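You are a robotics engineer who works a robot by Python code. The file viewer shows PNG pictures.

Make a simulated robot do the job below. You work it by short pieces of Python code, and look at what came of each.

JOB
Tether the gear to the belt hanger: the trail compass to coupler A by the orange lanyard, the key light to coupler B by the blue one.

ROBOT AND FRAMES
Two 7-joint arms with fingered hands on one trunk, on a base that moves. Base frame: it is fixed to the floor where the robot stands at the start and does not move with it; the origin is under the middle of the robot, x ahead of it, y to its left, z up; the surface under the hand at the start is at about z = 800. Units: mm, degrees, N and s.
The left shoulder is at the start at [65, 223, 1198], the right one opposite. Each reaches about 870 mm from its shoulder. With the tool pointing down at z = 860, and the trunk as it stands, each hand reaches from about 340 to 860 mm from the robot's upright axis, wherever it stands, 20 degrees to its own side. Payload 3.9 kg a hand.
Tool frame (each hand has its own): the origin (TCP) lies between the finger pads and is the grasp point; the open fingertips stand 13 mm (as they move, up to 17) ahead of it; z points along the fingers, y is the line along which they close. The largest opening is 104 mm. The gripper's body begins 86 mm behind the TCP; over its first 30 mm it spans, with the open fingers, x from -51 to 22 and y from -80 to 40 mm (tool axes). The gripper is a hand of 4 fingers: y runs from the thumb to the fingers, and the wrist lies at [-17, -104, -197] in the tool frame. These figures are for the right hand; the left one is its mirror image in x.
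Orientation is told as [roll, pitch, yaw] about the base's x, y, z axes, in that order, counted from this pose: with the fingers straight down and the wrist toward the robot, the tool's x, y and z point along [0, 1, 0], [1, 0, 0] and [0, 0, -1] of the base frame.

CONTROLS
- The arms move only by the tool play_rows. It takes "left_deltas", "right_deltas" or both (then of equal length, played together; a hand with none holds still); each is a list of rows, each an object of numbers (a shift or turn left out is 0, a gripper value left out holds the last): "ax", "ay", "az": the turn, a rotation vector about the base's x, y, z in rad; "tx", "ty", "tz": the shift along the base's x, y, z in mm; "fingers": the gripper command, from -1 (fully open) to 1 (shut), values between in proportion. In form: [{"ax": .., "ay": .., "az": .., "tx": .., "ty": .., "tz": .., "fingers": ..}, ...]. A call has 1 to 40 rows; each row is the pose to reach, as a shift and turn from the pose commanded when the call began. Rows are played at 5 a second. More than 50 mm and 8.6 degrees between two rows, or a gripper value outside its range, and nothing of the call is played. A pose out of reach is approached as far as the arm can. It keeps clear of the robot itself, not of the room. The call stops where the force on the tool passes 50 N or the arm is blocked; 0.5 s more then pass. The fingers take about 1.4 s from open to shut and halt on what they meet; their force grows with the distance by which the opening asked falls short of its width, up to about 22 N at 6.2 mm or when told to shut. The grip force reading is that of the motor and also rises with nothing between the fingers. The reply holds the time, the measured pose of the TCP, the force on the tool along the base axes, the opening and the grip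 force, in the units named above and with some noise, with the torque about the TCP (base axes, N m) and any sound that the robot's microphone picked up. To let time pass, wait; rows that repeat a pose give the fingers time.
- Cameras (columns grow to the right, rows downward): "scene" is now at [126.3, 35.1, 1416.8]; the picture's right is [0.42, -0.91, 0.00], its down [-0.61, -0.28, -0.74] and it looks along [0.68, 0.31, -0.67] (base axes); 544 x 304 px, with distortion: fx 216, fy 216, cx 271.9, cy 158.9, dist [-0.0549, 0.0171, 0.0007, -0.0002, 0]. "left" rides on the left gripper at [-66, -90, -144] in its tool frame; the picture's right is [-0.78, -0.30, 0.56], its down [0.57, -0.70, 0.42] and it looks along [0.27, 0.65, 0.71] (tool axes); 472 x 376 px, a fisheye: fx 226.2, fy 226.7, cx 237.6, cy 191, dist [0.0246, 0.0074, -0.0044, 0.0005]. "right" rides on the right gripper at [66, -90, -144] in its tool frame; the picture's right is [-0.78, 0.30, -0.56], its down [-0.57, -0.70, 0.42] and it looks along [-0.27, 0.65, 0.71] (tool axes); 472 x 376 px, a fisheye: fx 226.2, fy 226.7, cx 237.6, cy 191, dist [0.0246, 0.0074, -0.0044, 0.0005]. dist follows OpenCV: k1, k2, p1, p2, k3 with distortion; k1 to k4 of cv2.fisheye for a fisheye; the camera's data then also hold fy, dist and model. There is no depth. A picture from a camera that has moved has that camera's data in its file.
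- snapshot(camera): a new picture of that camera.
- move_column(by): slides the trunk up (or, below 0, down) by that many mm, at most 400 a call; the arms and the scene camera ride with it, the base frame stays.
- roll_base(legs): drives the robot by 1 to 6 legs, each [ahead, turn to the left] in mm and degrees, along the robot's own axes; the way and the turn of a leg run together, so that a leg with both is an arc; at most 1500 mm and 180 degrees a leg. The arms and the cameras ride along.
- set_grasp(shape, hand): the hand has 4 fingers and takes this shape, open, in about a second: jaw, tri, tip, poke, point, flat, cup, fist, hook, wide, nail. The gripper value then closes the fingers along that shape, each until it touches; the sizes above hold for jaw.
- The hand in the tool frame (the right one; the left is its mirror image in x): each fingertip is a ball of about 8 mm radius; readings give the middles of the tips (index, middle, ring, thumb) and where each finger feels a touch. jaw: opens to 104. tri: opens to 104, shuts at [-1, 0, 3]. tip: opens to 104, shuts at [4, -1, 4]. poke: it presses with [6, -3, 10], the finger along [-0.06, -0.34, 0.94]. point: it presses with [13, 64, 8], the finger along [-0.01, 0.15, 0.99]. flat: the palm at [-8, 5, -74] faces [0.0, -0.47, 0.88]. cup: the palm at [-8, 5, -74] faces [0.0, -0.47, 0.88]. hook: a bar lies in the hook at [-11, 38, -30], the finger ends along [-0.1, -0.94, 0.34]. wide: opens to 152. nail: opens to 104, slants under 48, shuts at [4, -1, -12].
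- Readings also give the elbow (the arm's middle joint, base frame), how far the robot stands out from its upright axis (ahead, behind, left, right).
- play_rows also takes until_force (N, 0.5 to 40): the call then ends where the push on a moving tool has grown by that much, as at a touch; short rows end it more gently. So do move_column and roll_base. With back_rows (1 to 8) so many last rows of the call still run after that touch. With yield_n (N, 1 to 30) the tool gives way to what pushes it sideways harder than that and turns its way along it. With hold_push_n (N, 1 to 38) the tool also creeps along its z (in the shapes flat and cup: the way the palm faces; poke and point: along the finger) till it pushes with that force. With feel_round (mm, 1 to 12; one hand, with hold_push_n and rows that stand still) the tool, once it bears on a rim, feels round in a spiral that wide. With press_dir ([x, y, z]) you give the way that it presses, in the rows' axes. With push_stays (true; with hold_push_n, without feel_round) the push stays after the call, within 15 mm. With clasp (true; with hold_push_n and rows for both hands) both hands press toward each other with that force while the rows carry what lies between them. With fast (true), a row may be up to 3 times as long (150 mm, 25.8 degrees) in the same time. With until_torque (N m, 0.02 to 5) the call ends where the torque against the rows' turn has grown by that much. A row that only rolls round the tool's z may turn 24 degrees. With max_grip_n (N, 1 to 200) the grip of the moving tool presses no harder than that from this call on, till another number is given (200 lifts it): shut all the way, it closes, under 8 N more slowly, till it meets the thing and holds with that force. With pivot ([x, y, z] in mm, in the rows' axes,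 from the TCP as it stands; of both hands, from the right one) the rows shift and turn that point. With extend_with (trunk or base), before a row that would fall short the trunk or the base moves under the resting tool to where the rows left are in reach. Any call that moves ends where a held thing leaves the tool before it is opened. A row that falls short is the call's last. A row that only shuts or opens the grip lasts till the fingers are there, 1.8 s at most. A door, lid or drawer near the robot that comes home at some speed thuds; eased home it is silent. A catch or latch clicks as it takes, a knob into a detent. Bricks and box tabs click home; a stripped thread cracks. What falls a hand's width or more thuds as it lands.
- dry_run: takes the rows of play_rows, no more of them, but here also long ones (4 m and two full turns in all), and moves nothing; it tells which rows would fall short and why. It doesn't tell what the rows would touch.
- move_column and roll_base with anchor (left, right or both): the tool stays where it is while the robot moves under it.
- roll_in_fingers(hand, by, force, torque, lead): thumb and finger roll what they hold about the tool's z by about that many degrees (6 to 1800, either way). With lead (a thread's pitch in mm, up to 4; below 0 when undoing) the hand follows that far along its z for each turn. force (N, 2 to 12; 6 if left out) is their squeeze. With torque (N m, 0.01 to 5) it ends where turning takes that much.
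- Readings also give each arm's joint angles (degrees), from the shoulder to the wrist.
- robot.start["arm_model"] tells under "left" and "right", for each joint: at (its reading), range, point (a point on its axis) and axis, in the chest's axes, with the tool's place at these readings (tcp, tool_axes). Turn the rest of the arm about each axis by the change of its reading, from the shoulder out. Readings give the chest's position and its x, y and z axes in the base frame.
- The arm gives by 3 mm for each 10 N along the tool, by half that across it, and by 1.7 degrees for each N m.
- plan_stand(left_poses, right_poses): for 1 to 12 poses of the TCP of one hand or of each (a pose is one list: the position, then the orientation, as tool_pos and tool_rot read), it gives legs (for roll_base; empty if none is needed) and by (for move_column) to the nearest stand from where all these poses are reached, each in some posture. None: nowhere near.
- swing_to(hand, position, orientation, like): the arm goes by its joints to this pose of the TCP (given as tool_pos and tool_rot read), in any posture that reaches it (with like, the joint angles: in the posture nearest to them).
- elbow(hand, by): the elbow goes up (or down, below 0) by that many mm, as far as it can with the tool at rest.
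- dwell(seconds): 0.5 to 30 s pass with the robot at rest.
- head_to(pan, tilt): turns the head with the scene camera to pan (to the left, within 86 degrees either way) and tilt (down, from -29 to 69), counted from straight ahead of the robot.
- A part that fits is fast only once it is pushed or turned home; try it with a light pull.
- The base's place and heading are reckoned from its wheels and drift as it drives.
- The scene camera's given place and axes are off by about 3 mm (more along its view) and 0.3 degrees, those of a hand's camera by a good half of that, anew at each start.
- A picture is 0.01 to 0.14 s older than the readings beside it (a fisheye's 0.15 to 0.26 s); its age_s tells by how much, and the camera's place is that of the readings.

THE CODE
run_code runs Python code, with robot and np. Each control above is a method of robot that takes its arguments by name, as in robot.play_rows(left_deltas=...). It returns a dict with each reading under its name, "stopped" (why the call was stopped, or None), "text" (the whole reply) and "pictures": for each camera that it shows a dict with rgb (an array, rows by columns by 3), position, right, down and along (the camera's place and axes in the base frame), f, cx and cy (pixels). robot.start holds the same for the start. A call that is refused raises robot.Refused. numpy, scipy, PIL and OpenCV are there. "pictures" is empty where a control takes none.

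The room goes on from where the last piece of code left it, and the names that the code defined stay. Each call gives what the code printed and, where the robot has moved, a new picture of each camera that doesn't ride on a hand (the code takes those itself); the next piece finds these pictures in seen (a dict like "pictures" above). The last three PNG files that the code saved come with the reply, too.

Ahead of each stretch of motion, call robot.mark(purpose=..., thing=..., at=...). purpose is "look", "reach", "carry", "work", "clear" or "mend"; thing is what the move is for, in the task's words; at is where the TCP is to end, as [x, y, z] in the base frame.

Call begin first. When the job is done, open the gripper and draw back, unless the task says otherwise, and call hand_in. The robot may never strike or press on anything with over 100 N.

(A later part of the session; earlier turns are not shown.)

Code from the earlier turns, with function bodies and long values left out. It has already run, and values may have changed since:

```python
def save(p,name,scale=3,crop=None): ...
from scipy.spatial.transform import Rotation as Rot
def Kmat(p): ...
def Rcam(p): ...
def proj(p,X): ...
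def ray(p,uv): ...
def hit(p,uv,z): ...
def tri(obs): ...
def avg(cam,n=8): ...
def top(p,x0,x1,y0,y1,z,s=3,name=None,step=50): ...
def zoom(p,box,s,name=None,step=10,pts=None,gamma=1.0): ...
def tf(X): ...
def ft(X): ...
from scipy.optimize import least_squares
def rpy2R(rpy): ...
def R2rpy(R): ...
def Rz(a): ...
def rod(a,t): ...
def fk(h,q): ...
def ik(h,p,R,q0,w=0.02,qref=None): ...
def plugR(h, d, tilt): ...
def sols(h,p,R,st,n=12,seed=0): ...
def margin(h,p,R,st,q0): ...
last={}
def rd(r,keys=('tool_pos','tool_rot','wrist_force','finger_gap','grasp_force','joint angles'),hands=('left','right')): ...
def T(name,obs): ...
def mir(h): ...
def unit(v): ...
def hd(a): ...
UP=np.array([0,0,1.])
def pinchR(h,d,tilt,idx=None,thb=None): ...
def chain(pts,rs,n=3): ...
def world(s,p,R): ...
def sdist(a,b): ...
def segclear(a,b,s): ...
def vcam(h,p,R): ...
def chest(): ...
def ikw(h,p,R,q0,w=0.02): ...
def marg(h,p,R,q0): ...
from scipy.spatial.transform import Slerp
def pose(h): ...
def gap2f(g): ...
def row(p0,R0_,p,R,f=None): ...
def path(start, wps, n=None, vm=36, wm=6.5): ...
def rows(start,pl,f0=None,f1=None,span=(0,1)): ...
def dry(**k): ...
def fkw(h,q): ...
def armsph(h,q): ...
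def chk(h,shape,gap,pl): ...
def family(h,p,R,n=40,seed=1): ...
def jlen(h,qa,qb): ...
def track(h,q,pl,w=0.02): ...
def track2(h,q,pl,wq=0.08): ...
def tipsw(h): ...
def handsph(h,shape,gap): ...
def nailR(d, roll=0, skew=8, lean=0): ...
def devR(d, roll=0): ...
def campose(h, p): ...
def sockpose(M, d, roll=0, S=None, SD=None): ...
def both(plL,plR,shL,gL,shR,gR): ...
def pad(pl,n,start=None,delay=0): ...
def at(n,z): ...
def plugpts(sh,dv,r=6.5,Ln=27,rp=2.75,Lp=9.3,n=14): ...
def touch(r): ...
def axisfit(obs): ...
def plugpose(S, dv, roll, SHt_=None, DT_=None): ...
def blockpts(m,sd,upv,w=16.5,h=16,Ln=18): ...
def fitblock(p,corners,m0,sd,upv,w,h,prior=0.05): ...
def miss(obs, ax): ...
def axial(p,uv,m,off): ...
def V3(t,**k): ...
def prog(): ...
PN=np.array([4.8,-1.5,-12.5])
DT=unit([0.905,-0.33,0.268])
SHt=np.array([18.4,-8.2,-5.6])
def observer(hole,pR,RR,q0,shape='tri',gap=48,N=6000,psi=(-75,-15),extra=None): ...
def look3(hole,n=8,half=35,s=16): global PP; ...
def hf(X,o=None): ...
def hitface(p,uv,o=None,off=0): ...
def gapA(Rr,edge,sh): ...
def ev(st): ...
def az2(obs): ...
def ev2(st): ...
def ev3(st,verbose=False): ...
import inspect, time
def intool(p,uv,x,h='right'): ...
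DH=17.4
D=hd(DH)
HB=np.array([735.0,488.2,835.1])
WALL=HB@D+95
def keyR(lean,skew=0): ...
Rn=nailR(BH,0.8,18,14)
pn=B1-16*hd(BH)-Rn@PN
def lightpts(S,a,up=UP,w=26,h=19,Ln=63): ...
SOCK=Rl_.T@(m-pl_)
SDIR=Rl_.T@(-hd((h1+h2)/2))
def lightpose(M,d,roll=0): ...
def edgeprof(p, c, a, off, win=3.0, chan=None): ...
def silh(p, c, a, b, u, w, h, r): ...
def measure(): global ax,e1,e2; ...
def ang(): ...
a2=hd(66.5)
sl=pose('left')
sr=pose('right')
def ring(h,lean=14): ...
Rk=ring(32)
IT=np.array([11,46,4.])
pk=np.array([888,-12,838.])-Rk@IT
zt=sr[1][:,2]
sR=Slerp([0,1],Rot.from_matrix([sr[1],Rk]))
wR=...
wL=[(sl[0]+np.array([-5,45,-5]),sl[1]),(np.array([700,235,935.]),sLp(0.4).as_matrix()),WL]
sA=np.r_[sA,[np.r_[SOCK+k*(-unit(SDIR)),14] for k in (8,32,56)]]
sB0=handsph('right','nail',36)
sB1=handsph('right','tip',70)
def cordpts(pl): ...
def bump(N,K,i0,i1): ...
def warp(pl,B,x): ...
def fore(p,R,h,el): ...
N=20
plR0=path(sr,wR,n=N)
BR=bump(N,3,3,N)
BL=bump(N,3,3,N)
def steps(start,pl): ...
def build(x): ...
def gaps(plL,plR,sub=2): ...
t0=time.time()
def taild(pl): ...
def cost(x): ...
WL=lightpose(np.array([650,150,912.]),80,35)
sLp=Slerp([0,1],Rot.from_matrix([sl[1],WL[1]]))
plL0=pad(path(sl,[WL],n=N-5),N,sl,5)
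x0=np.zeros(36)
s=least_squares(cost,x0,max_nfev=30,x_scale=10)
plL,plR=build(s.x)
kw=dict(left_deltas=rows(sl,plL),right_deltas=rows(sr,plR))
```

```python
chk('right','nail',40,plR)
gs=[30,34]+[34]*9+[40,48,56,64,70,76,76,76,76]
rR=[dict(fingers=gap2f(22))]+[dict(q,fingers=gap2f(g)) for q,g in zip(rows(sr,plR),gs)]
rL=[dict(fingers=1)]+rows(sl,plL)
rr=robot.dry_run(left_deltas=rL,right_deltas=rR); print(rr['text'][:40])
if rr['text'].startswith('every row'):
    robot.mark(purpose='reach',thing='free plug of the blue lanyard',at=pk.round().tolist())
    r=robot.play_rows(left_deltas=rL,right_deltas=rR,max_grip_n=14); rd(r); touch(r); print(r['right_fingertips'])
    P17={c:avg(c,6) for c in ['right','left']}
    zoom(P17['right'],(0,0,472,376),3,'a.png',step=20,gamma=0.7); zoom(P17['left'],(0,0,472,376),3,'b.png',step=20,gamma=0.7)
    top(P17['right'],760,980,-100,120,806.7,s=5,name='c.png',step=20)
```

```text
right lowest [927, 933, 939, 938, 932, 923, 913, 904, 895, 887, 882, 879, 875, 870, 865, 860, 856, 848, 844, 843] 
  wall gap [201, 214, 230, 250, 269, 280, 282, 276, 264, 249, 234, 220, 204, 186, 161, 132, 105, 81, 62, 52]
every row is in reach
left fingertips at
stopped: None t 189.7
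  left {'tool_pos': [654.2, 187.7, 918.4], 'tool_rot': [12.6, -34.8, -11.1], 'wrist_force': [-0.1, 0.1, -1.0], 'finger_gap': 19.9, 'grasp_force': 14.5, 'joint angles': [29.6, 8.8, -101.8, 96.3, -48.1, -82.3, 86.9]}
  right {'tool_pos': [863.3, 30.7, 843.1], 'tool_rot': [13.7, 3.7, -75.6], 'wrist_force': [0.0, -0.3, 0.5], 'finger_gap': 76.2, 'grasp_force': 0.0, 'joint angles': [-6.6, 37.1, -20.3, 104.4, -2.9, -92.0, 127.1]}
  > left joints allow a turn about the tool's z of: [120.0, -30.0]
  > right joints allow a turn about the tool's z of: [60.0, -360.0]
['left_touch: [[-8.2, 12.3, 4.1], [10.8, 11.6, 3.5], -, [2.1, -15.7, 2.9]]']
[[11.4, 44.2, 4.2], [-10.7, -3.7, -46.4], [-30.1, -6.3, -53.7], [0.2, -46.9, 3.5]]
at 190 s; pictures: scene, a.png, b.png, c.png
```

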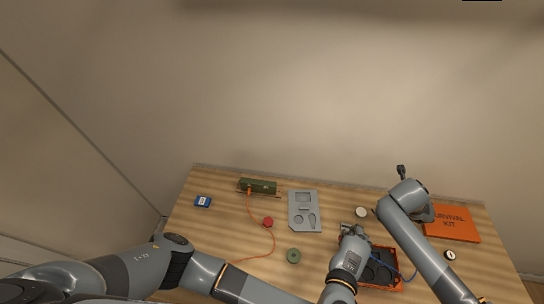

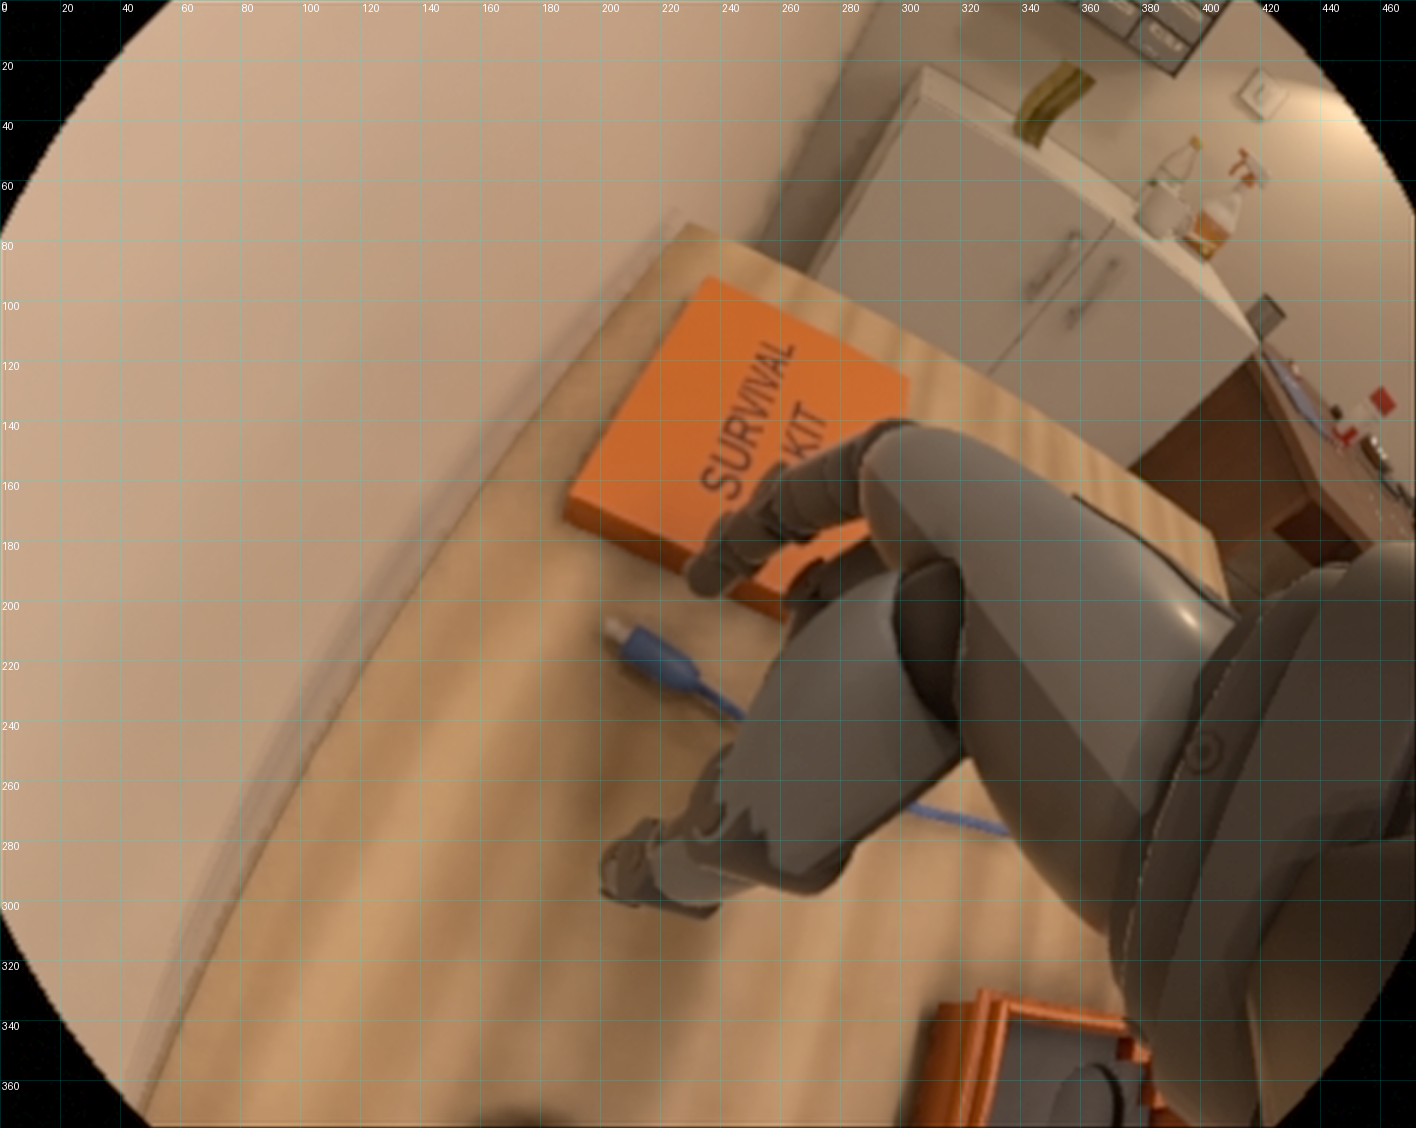

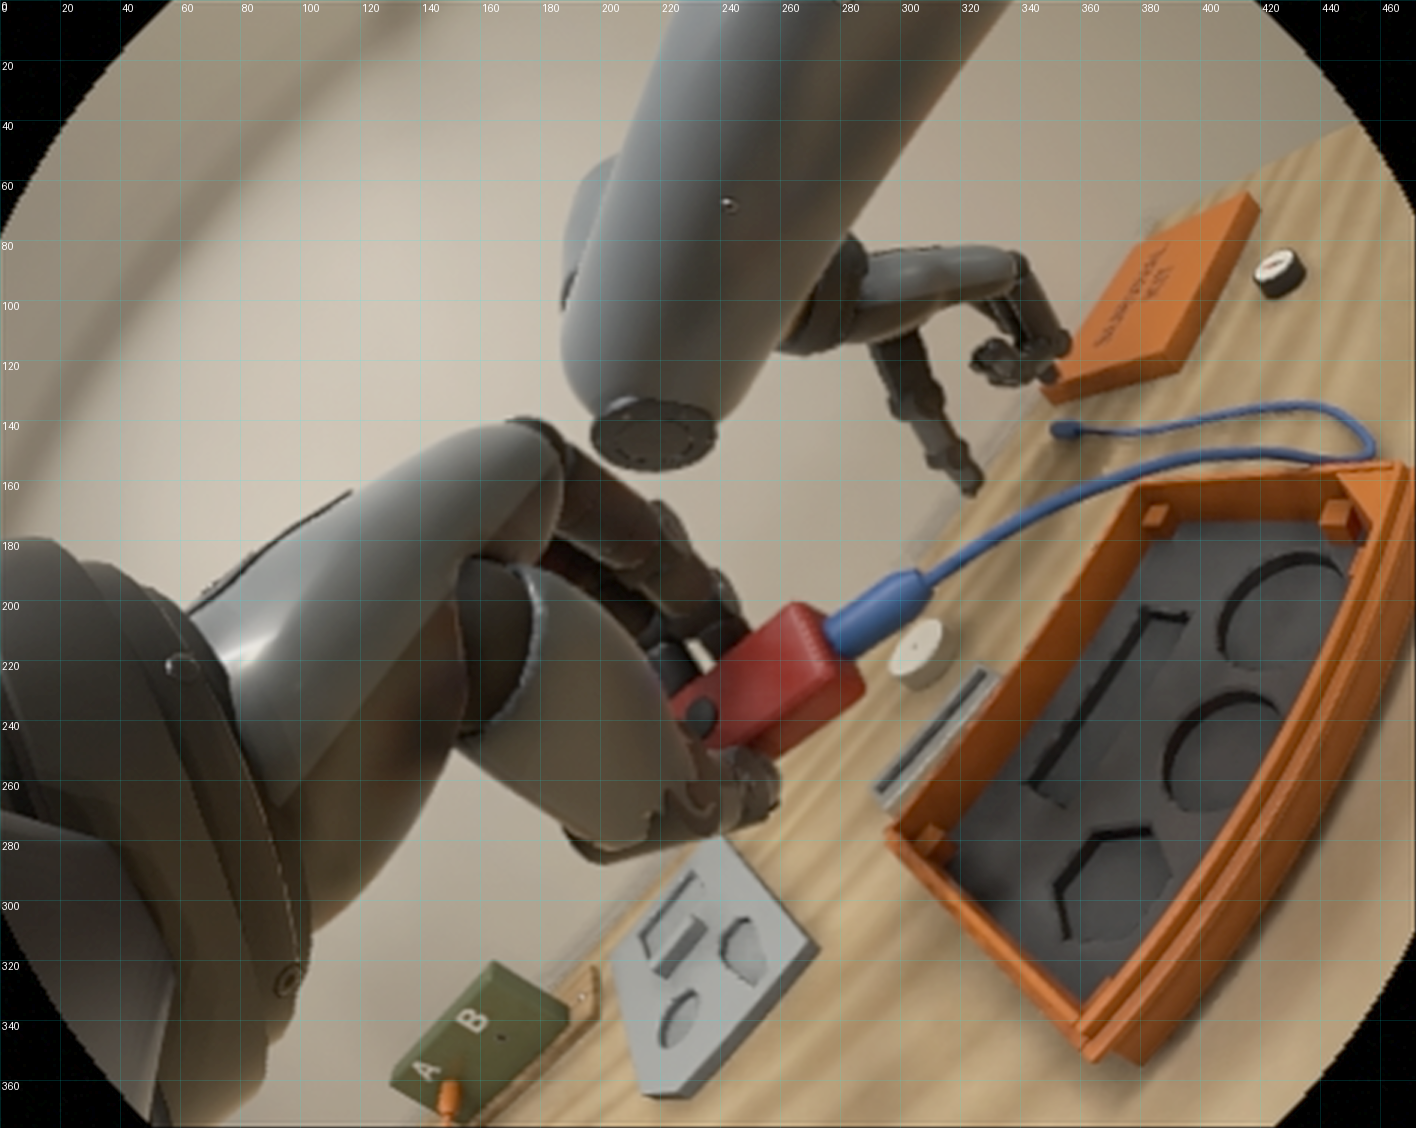

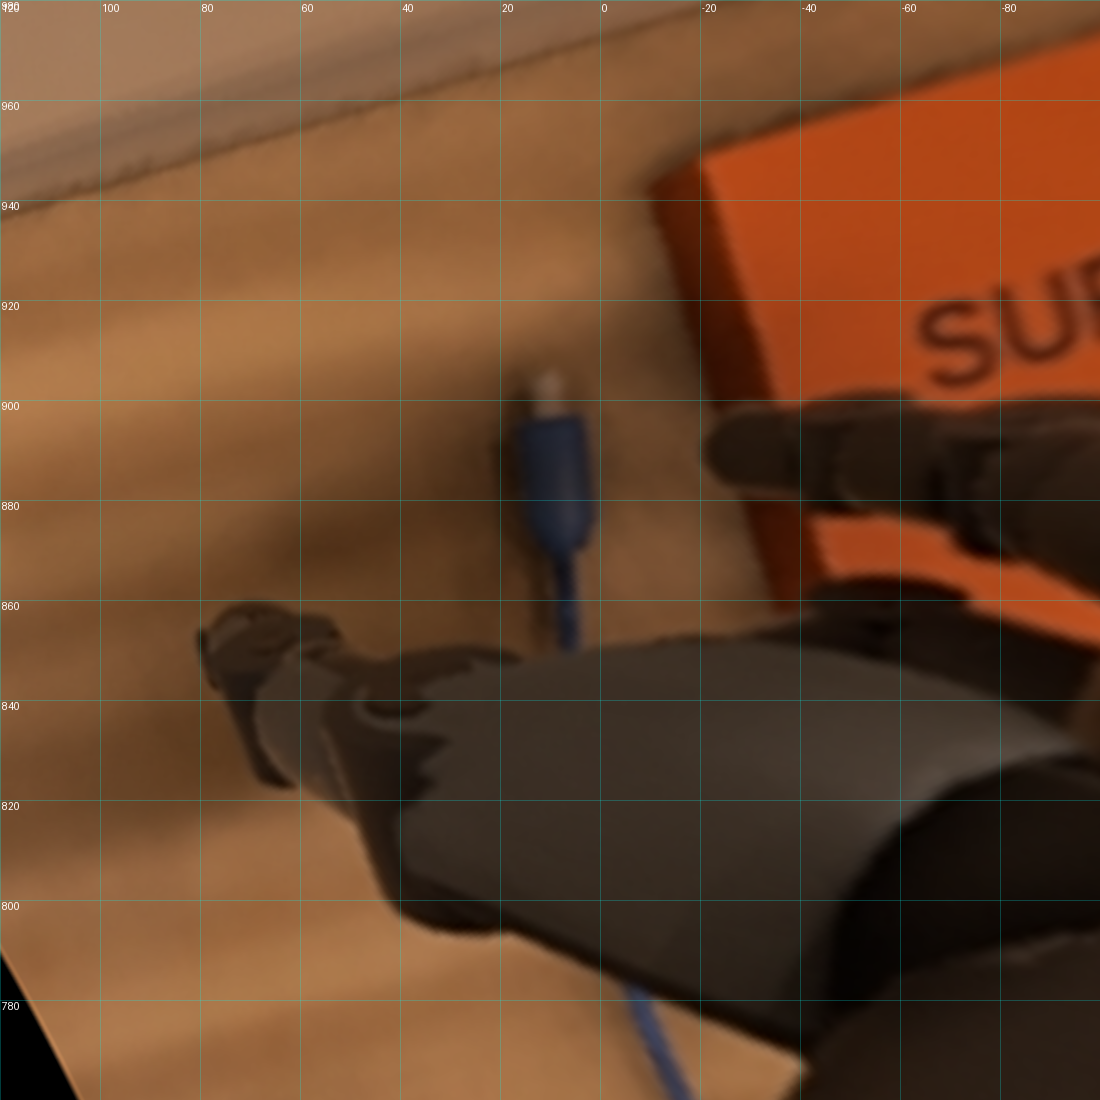

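```python
sr=pose('right'); pc_,Rc_=campose('right',P17['right']); print(pc_,sr[0],tipsw('right').round(1))
off=(pc_+sr[0])/2-sr[0]
def itip(g): return np.array([10+(g-50)*0.055,g/2+6.2,4.2])
wp=[((886,-9,828),76),((885.5,-8.5,816),76),((885,-6,811),76),((883.5,4,810.5),70),((881,16,810.5),62),((878.5,28,810.5),55),((877,35,810.5),52)]
pl=[(np.array(q,float)-sr[1]@itip(g)-off,sr[1]) for q,g in wp]; print([p.round().tolist() for p,_ in pl]); chk('right','tip',60,pl)
print('thumb z',[round((p+sr[1]@[0.2,-g/2-8.8,3.5])[2],1) for (p,_),(_,g) in zip(pl,wp)])
rw=[dict(q,fingers=gap2f(g)) for q,(_,g) in zip(rows(sr,pl),wp)]
robot.mark(purpose='reach',thing='free plug of the blue lanyard, drawn clear of the lid',at=pl[-1][0].round().tolist())
r=robot.play_rows(right_deltas=rw,until_force=4); rd(r,hands=('right',)); touch(r); print(r['right_fingertips'],tipsw('right').round(1))
P18={c:avg(c,6) for c in ['right','left']}
zoom(P18['right'],(160,130,320,290),7,'a.png',step=10,gamma=0.6); zoom(P18['left'],(280,60,472,220),7,'b.png',step=20,gamma=0.7)
top(P18['right'],760,980,-100,120,806.7,s=5,name='c.png',step=20)
```

```text
[865.   31.6 843.2] [863.3  30.7 843.1] [[885.9  -8.9 838.9]
 [842.4  26.3 885.8]
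 [821.8  23.5 888.5]
 [852.6  76.5 842.8]]
[[862.0, 30.0, 832.0], [862.0, 31.0, 820.0], [861.0, 33.0, 815.0], [861.0, 40.0, 815.0], [860.0, 49.0, 814.0], [859.0, 57.0, 814.0], [858.0, 63.0, 814.0]]
right lowest [820, 808, 803, 803, 802, 802, 802] 
  wall gap [54, 55, 54, 53, 51, 50, 49]
thumb z [np.float64(831.9), np.float64(819.9), np.float64(814.9), np.float64(814.1), np.float64(813.6), np.float64(813.3), np.float64(813.1)]
stopped: None t 192.6
  right {'tool_pos': [860.4, 61.5, 812.3], 'tool_rot': [13.7, 3.6, -75.5], 'wrist_force': [0.2, -0.6, 0.3], 'finger_gap': 57.2, 'grasp_force': 3.9, 'joint angles': [-3.7, 33.5, -25.3, 99.1, -6.0, -90.8, 130.7]}
  > right joints allow a turn about the tool's z of: [70.0, -360.0]
['left_touch: [[-8.0, 11.7, 3.9], [11.6, 11.3, 4.5], -, [1.7, -16.0, 2.8]]']
[[10.1, 32.8, -6.0], [-11.0, -2.7, -46.6], [-30.0, -7.0, -55.2], [-0.1, -35.4, -5.9]] [[876.8  31.4 818.4]
 [839.4  56.1 855.1]
 [818.5  54.9 859.2]
 [850.2  95.  820.2]]
at 193 s; pictures: scene, a.png, b.png, c.png
```

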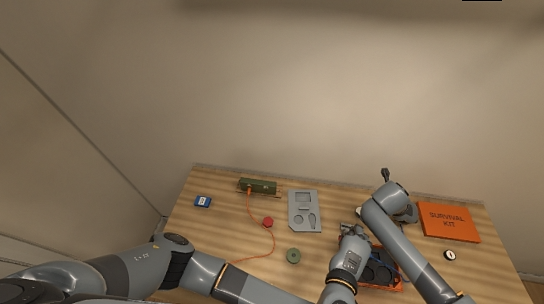

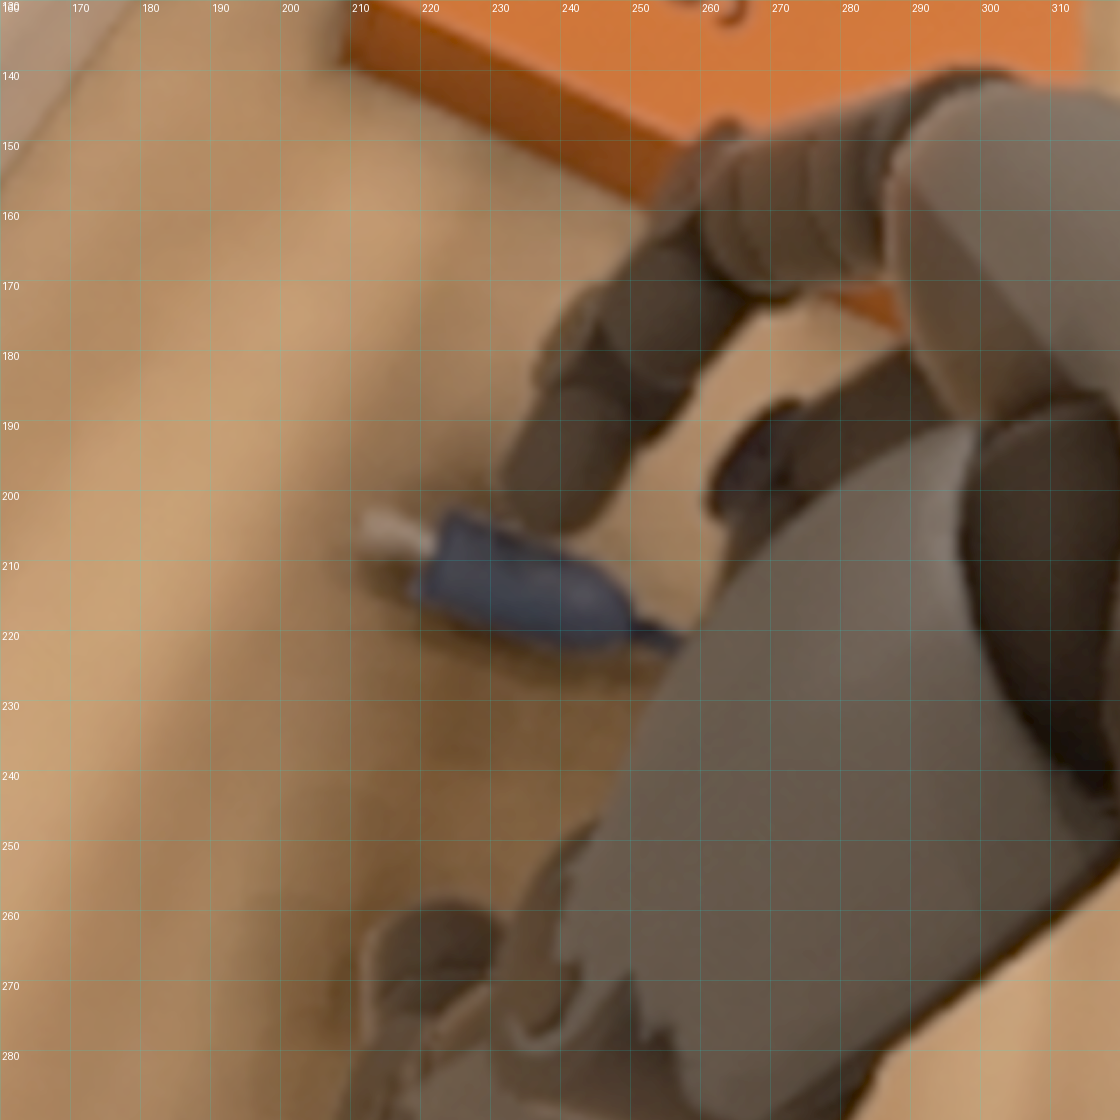

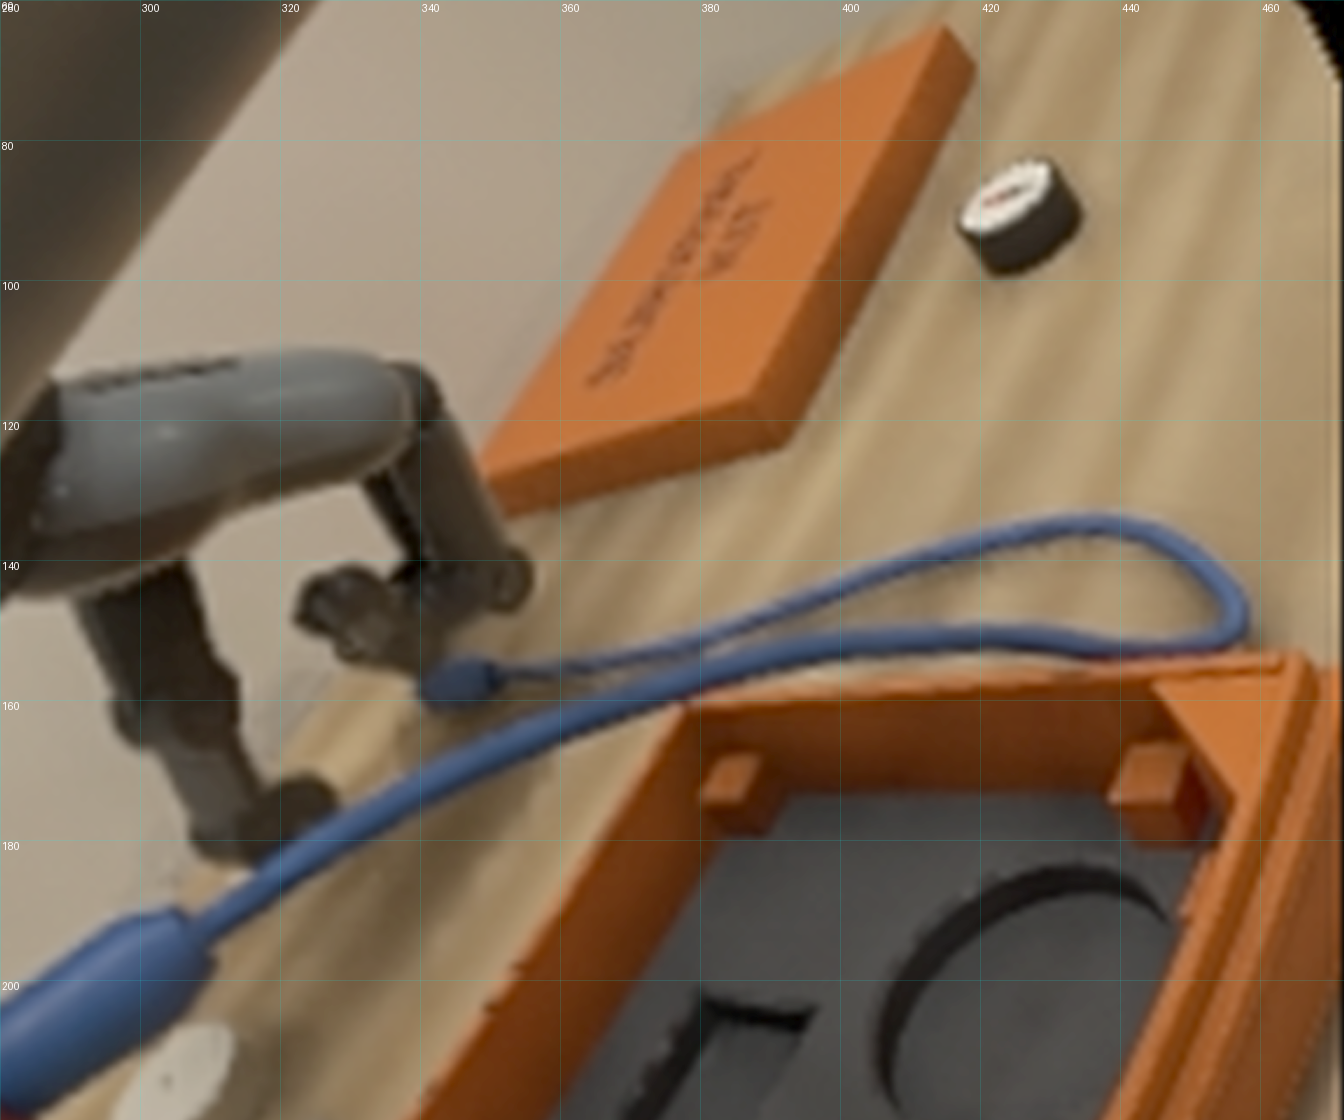

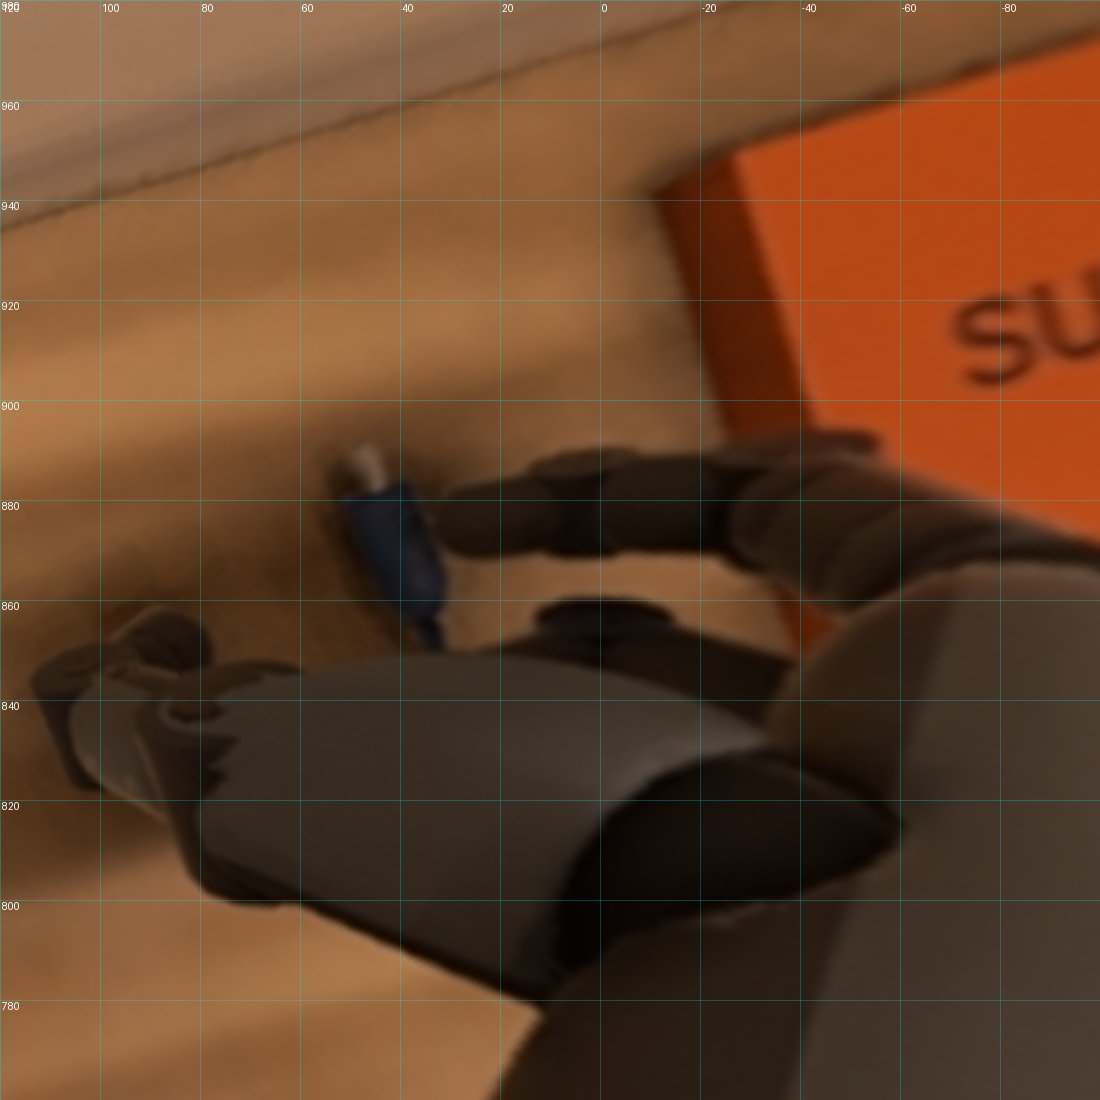

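```python
r=robot.dry_run(right_deltas=[dict(tx=0)]); print(r['text'])
Rq=avg('right',8); pc_,Rc_=campose('right',Rq); print(pc_,pose('right')[0])
sh0=np.array([882,44.5,806.7]); dv=hd(22); mids=[]
for k in (2,4,6,8,10,12,14,16):
    o1,u1,n=edgeprof(Rq,sh0-k*dv,dv,-6.3,2.5); o2,u2,_=edgeprof(Rq,sh0-k*dv,dv,6.3,2.5); print(k,round(o1,2),round(o2,2),round((o1+o2)/2,2))
q=np.array([hit(Rq,u,806.7) for u in [(211.3,205),(220.7,208.8),(241,216.3),(250,219.7),(257,222.3)]]); print(q,np.degrees(np.arctan2(*(q[1]-q[3])[[1,0]])),np.degrees(np.arctan2(*(q[0]-q[4])[[1,0]])))
zoom(Rq,(195,185,275,245),14,'a.png',step=5,gamma=0.5,pts=plugpts(sh0,dv))
```

```text
every row is in reach
right fingertips at the last pose, as now bent (base frame): [[875.0, 33.0, 821.0], [838.0, 56.0, 857.0], [817.0, 55.0, 860.0], [850.0, 94.0, 823.0]]
[859.4  61.4 814.2] [860.4  61.5 812.3]
2 -6.65 5.4 -0.62
4 -6.5 5.1 -0.7
6 -6.95 5.1 -0.92
8 -7.25 5.35 -0.95
10 -6.65 5.35 -0.65
12 -6.9 4.75 -1.07
14 -6.55 7.0 0.23
16 -6.5 7.7 0.6
[[890.6  48.5 806.7]
 [882.3  45.4 806.7]
 [864.5  38.2 806.7]
 [856.3  35.1 806.7]
 [849.8  32.6 806.7]] 21.67149226315528 21.325056145440406
at 193 s; pictures: scene, a.png
```

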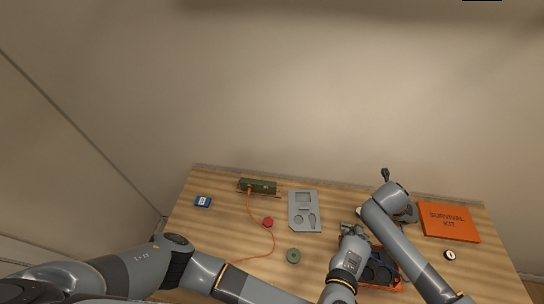

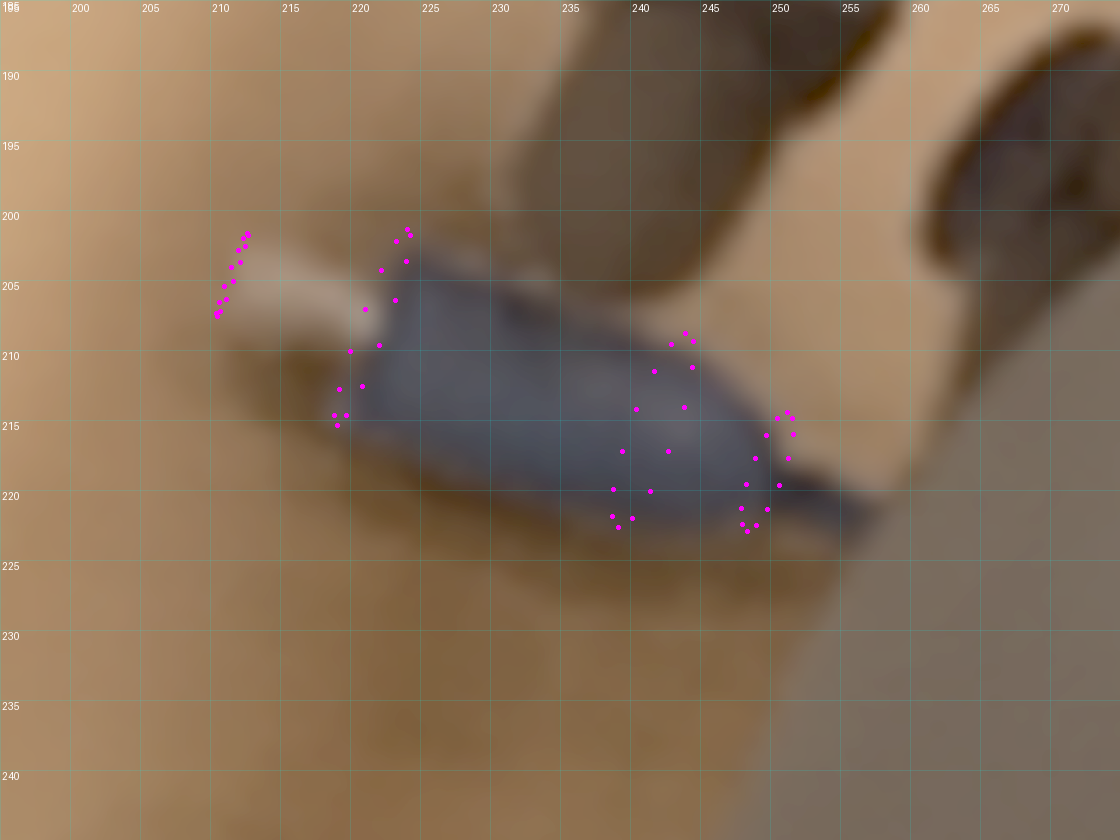

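```python
sr=pose('right'); R2=nailR(21.5,0.8,18,14); shw=np.array([882.2,45.0,806.7])
s=least_squares(lambda x:proj(vcam('right',np.r_[x,795.5],R2),shw)[0]-[215.8,227],[868,39]); p2=np.r_[s.x,795.5]; print(p2,R2.T@(shw-p2),proj(vcam('right',pc_,Rc_),shw),proj(Rq,shw))
d2=p2-pc_; d2[2]=0; z0=813.2
sR=Slerp([0,1],Rot.from_matrix([sr[1],R2]))
seq=[(.25,812,45),(.6,809,35),(.9,806,26),(1,803,22),(1,800,None),(1,797,None),(1,794,None),(1,792,None)]
pl=[(sr[0]+d2*s_+UP*(z-z0),sR(s_).as_matrix()) for s_,z,g in seq]; chk('right','nail',22,pl)
rw=[row(*sr,p,R,None if g is None else gap2f(g)) for (p,R),(_,_,g) in zip(pl,seq)]
both([pose('left')]*len(pl),pl,'tri',20,'nail',22)
rr=robot.dry_run(right_deltas=rw); print(rr['text'][:40])
if rr['text'].startswith('every row'):
    robot.mark(purpose='reach',thing='free plug of the blue lanyard',at=p2.round().tolist())
    r=robot.play_rows(right_deltas=rw,until_force=3); rd(r,hands=('right',)); touch(r); print(r['right_fingertips'])
    Rq=avg('right',6); zoom(Rq,(180,130,310,270),8,'a.png',step=10,gamma=0.5)
```

```text
[865.5  37.9 795.5] [19.2 -6.6 -6.5] [[221.1 208.6]] [[221.1 208.6]]
right lowest [812, 809, 806, 803, 800, 797, 794, 792] 
  wall gap [43, 38, 34, 33, 33, 33, 33, 33]
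hand gap [53, 54, 54, 52, 49, 47, 45, 43]
[  22.1    9.5  -96.7   95.7  -53.9  -76.9   82.6    0.   363.5  529.8 1030.6] 
 [  -2.4   22.4  -16.    89.4  -13.6  -90.7  129.8    0.   489.3  -25.  1029.1]
every row is in reach
right fingertips a
stopped: stopped in row 8 (right hand): the force on the tool changed by as much as was asked; the commanded pose now lies on the row's line, as far along as the tool got t 195.7
  right {'tool_pos': [866.3, 37.6, 795.0], 'tool_rot': [13.9, 3.3, -85.7], 'wrist_force': [-0.2, 0.1, 2.1], 'finger_gap': 22.5, 'grasp_force': 0.1, 'joint angles': [-1.7, 30.2, -22.5, 92.1, -6.2, -92.4, 136.1]}
  > right joints allow a turn about the tool's z of: [110.0, -360.0]
  > stopped in row 8 (right hand): the force on the tool changed by as much as was asked; the commanded pose now lies on the row's line, as far along as the tool got
['left_touch: [[-8.2, 12.4, 4.2], [10.9, 12.0, 4.3], -, [2.3, -16.0, 2.5]]', 'right_touch: [[4.3, 15.3, -4.6], -, -, [-5.7, -12.7, -5.3]]']
[[8.9, 18.4, -12.3], [-11.3, -3.1, -45.7], [-29.5, -7.0, -53.8], [0.2, -19.1, -12.2]]
at 196 s; pictures: scene, a.png
```

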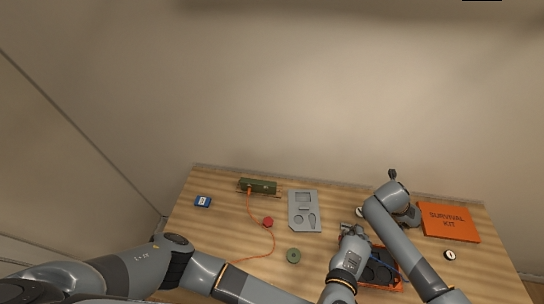

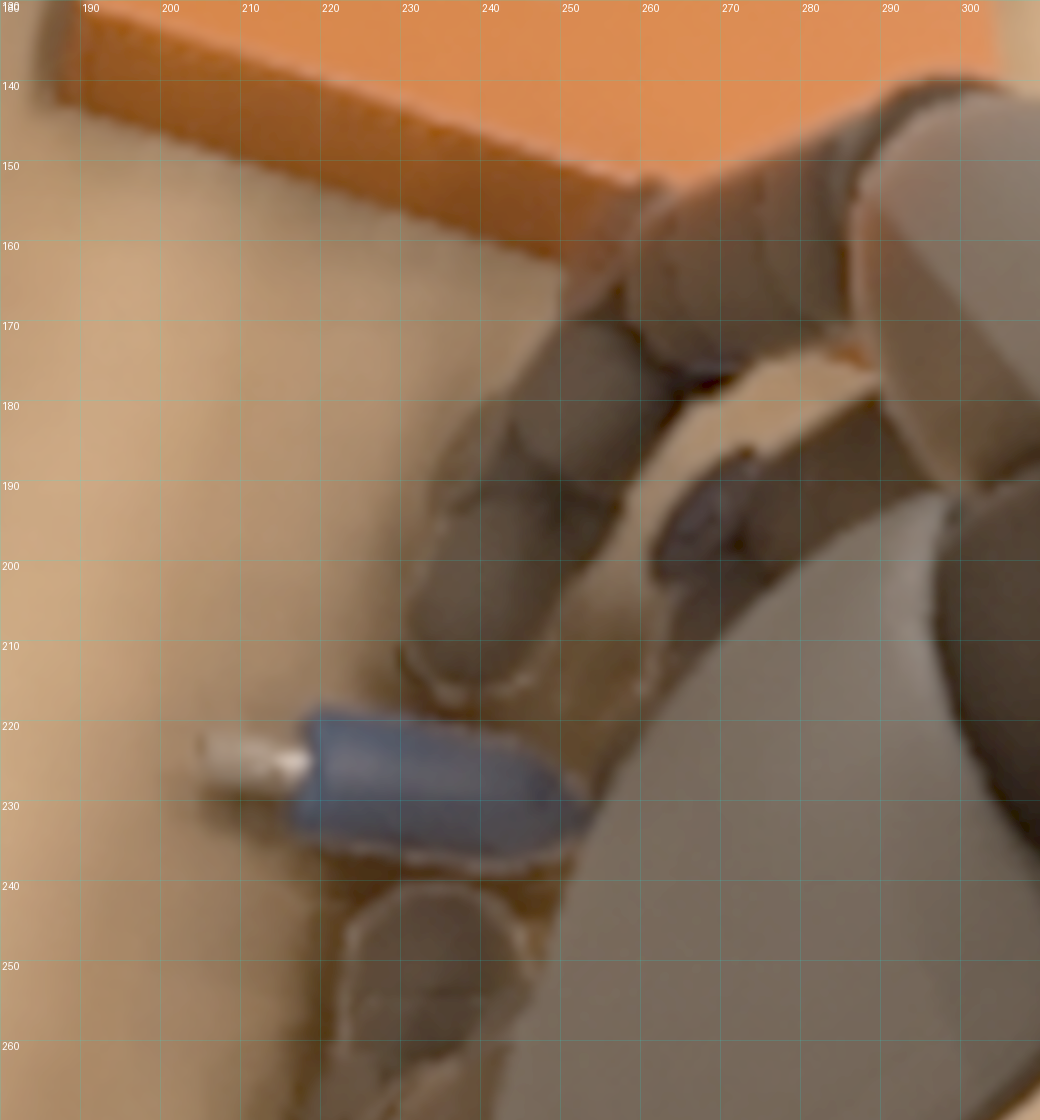

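```python
r=robot.play_rows(right_deltas=[dict(fingers=1)]*4,max_grip_n=5,hold_push_n=3,press_dir=[0,0,-1]); rd(r,hands=('right',)); touch(r)
Rq0=avg('right',4)
if 7<r['right_finger_gap']<15:
    robot.mark(purpose='carry',thing='free plug of the blue lanyard',at=[866,38,818])
    r=robot.play_rows(right_deltas=[dict(tz=z) for z in (6,14,22)]); rd(r,hands=('right',)); touch(r)
Rq=avg('right',6); pr_,Rr_=campose('right',Rq)
zoom(Rq,(190,190,270,260),12,'a.png',step=10,gamma=0.5,pts=plugpts(pr_+Rr_@SHt,Rr_@DT))
Lq=avg('left',6); zoom(Lq,(0,0,472,376),3,'b.png',step=20,gamma=0.7)
print(last['left_joint angles'],last['right_elbow'],last['left_elbow'])
```

```text
stopped: None t 197.0
  right {'tool_pos': [865.8, 37.6, 795.3], 'tool_rot': [13.9, 3.3, -85.9], 'wrist_force': [0.0, -0.7, 2.6], 'finger_gap': 8.8, 'grasp_force': 5.2, 'joint angles': [-1.7, 30.2, -22.5, 92.0, -6.2, -92.3, 136.2]}
  > right joints allow a turn about the tool's z of: [110.0, -360.0]
['left_mean force: [-0.02, 0.14, -0.8]', 'left_touch: [[-8.7, 11.3, 4.2], [10.9, 12.0, 3.6], -, [1.7, -15.9, 3.3]]', 'right_mean force: [0.09, -0.36, 2.39]', 'right_touch: [[5.2, 7.3, -8.9], -, -, [2.4, -7.8, -12.5]]']
stopped: None t 198.1
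  right {'tool_pos': [865.2, 38.0, 815.2], 'tool_rot': [13.9, 3.4, -85.8], 'wrist_force': [0.6, -0.4, -0.1], 'finger_gap': 7.7, 'grasp_force': 3.0, 'joint angles': [-2.3, 30.6, -21.0, 95.8, -6.0, -95.3, 134.5]}
  > right joints allow a turn about the tool's z of: [110.0, -360.0]
['left_touch: [[-7.8, 11.8, 4.0], [10.4, 11.9, 4.2], -, [2.1, -16.2, 3.0]]', 'right_touch: [[5.5, 3.8, -11.5], -, -, [2.5, -8.1, -11.4]]']
[29.6, 8.8, -101.7, 96.2, -48.0, -82.2, 86.9] [505.5, -57.3, 1040.6] [395.4, 537.7, 1046.6]
at 198 s; pictures: scene, a.png, b.png
```

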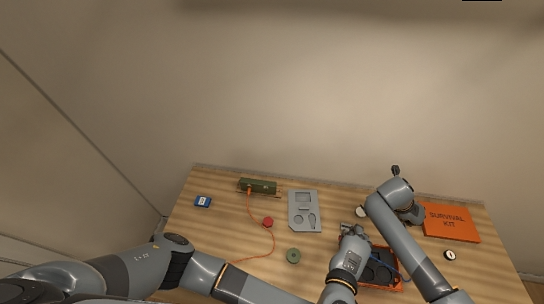

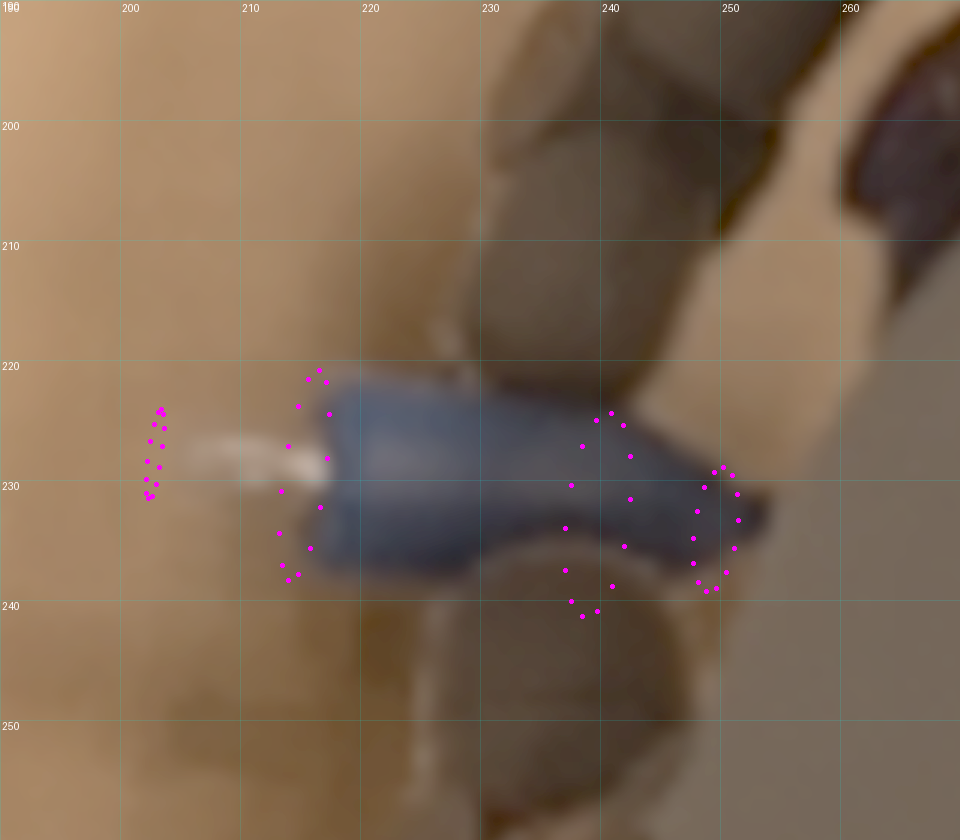

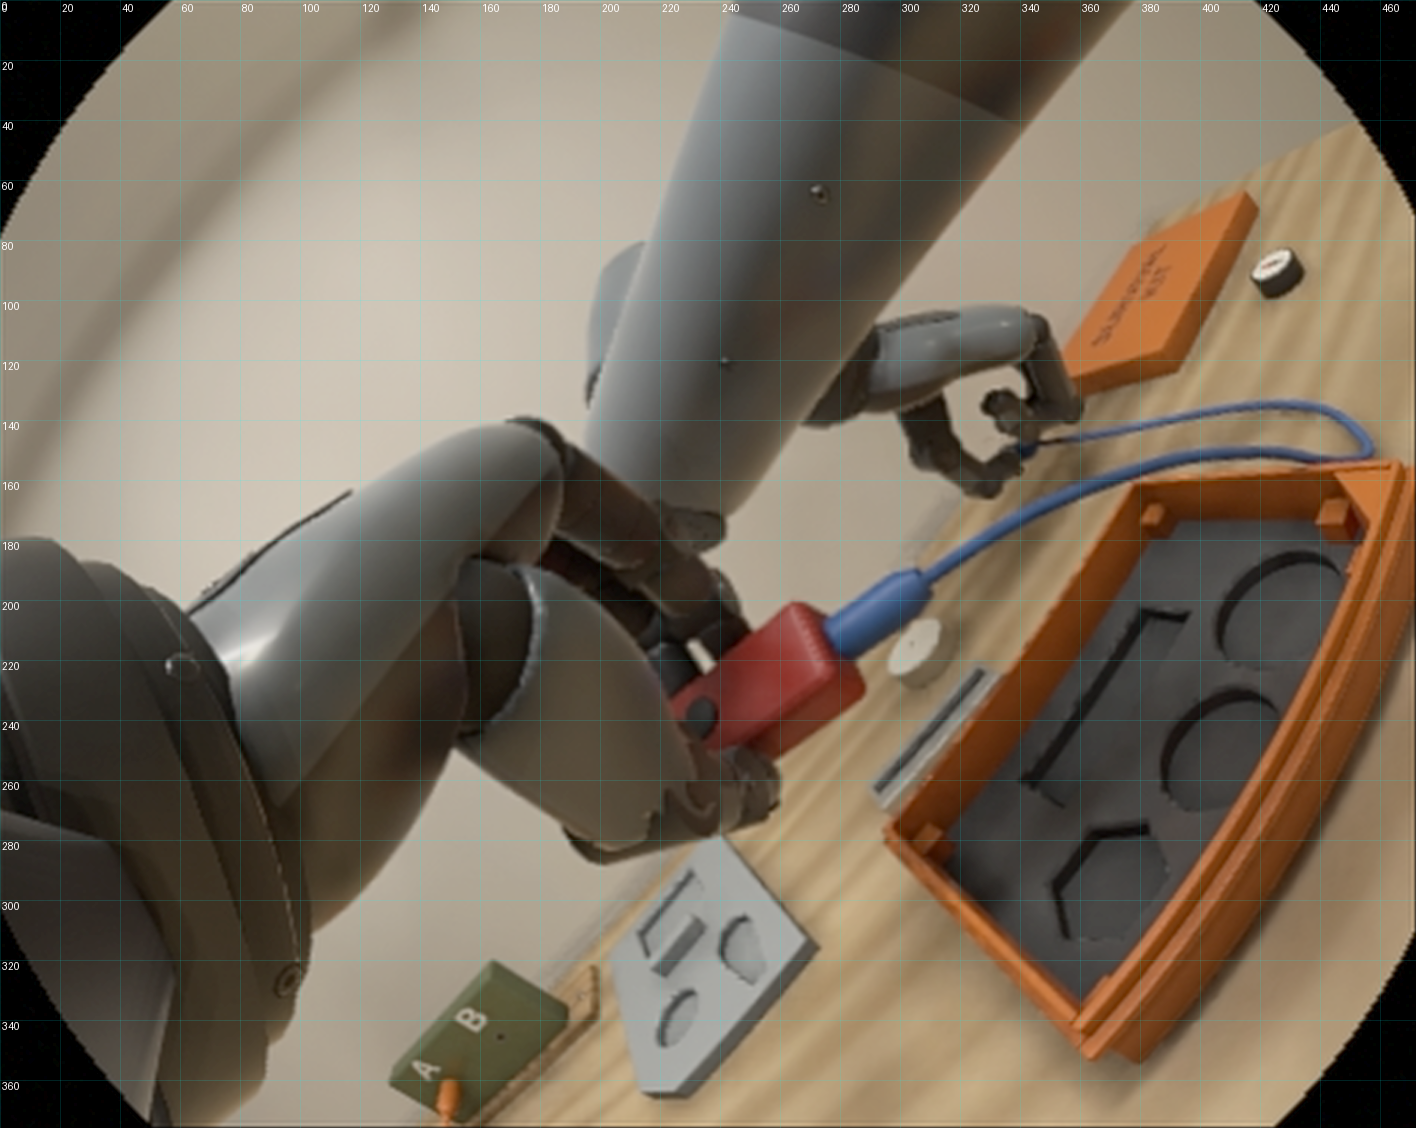

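```python
zoom(Lq,(285,90,375,175),13,'a.png',step=5,gamma=0.5,pts=tipsw('right'))
def onplane(p,uv,x,pr):
    o=pr[1].T@(p['position']-pr[0]); v=pr[1].T@ray(p,uv); return o+v*(x-o[0])/v[0]
for uv in [(356,136),(346,109),(337,142),(331,134)]: print(uv,onplane(Lq,uv,-33,(pr_,Rr_)).round(1),onplane(Lq,uv,-11,(pr_,Rr_)).round(1))
print(last['right_fingertips'])
SHt2=SHt-1.0*unit(DT)
for rl in (-36,-25,-15,0):
  for dh in (-3,3):
    p,R=plugpose(HB,hd(DH+dh),rl,SHt2); q,e,m=marg('right',p,R,[20,0,-40,80,-20,-100,130]); w=world(handsph('right','nail',6),p,R)
    print(rl,dh,R2rpy(R).round(),'marg',round(m),round(e,1),q.round().astype(int).tolist(),'wall',int((WALL-(w[:,:3]@D+w[:,3])).min()))
```

```text
(356, 136) [-33.   21.5 -28.8] [-11.   32.3 -13.2]
(346, 109) [-33.   32.2 -75.3] [-11.   43.7 -63.3]
(337, 142) [-33.  -11.7 -47. ] [-11.   -3.5 -32.8]
(331, 134) [-33.  -12.2 -64.3] [-11.   -4.  -51.5]
[[8.1, 8.6, -11.9], [-10.6, -3.2, -51.9], [-29.9, -4.8, -60.1], [0.1, -15.1, -13.6]]
-36 -3 [   0.   39. -101.] marg 7 0.1 [14, -11, -36, 79, 0, -95, 165] wall 39
-36 3 [  0.  39. -95.] marg 12 0.1 [15, -9, -37, 80, 3, -95, 160] wall 34
-25 -3 [  5.  29. -98.] marg 3 0.1 [20, -14, -38, 70, -4, -101, 169] wall 37
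-25 3 [  5.  29. -92.] marg 8 0.1 [20, -12, -40, 72, -3, -100, 164] wall 36
-15 -3 [  9.  19. -96.] marg 0 0.1 [26, -17, -40, 60, -6, -105, 172] wall 35
-15 3 [  9.  19. -90.] marg 5 0.1 [25, -15, -43, 63, -5, -104, 167] wall 38
0 -3 [ 15.   5. -95.] marg 0 11.5 [34, -23, -39, 43, -11, -108, 172] wall 33
0 3 [ 15.   5. -89.] marg 0 0.2 [36, -21, -46, 43, -6, -108, 172] wall 40
at 198 s; pictures: a.png
```

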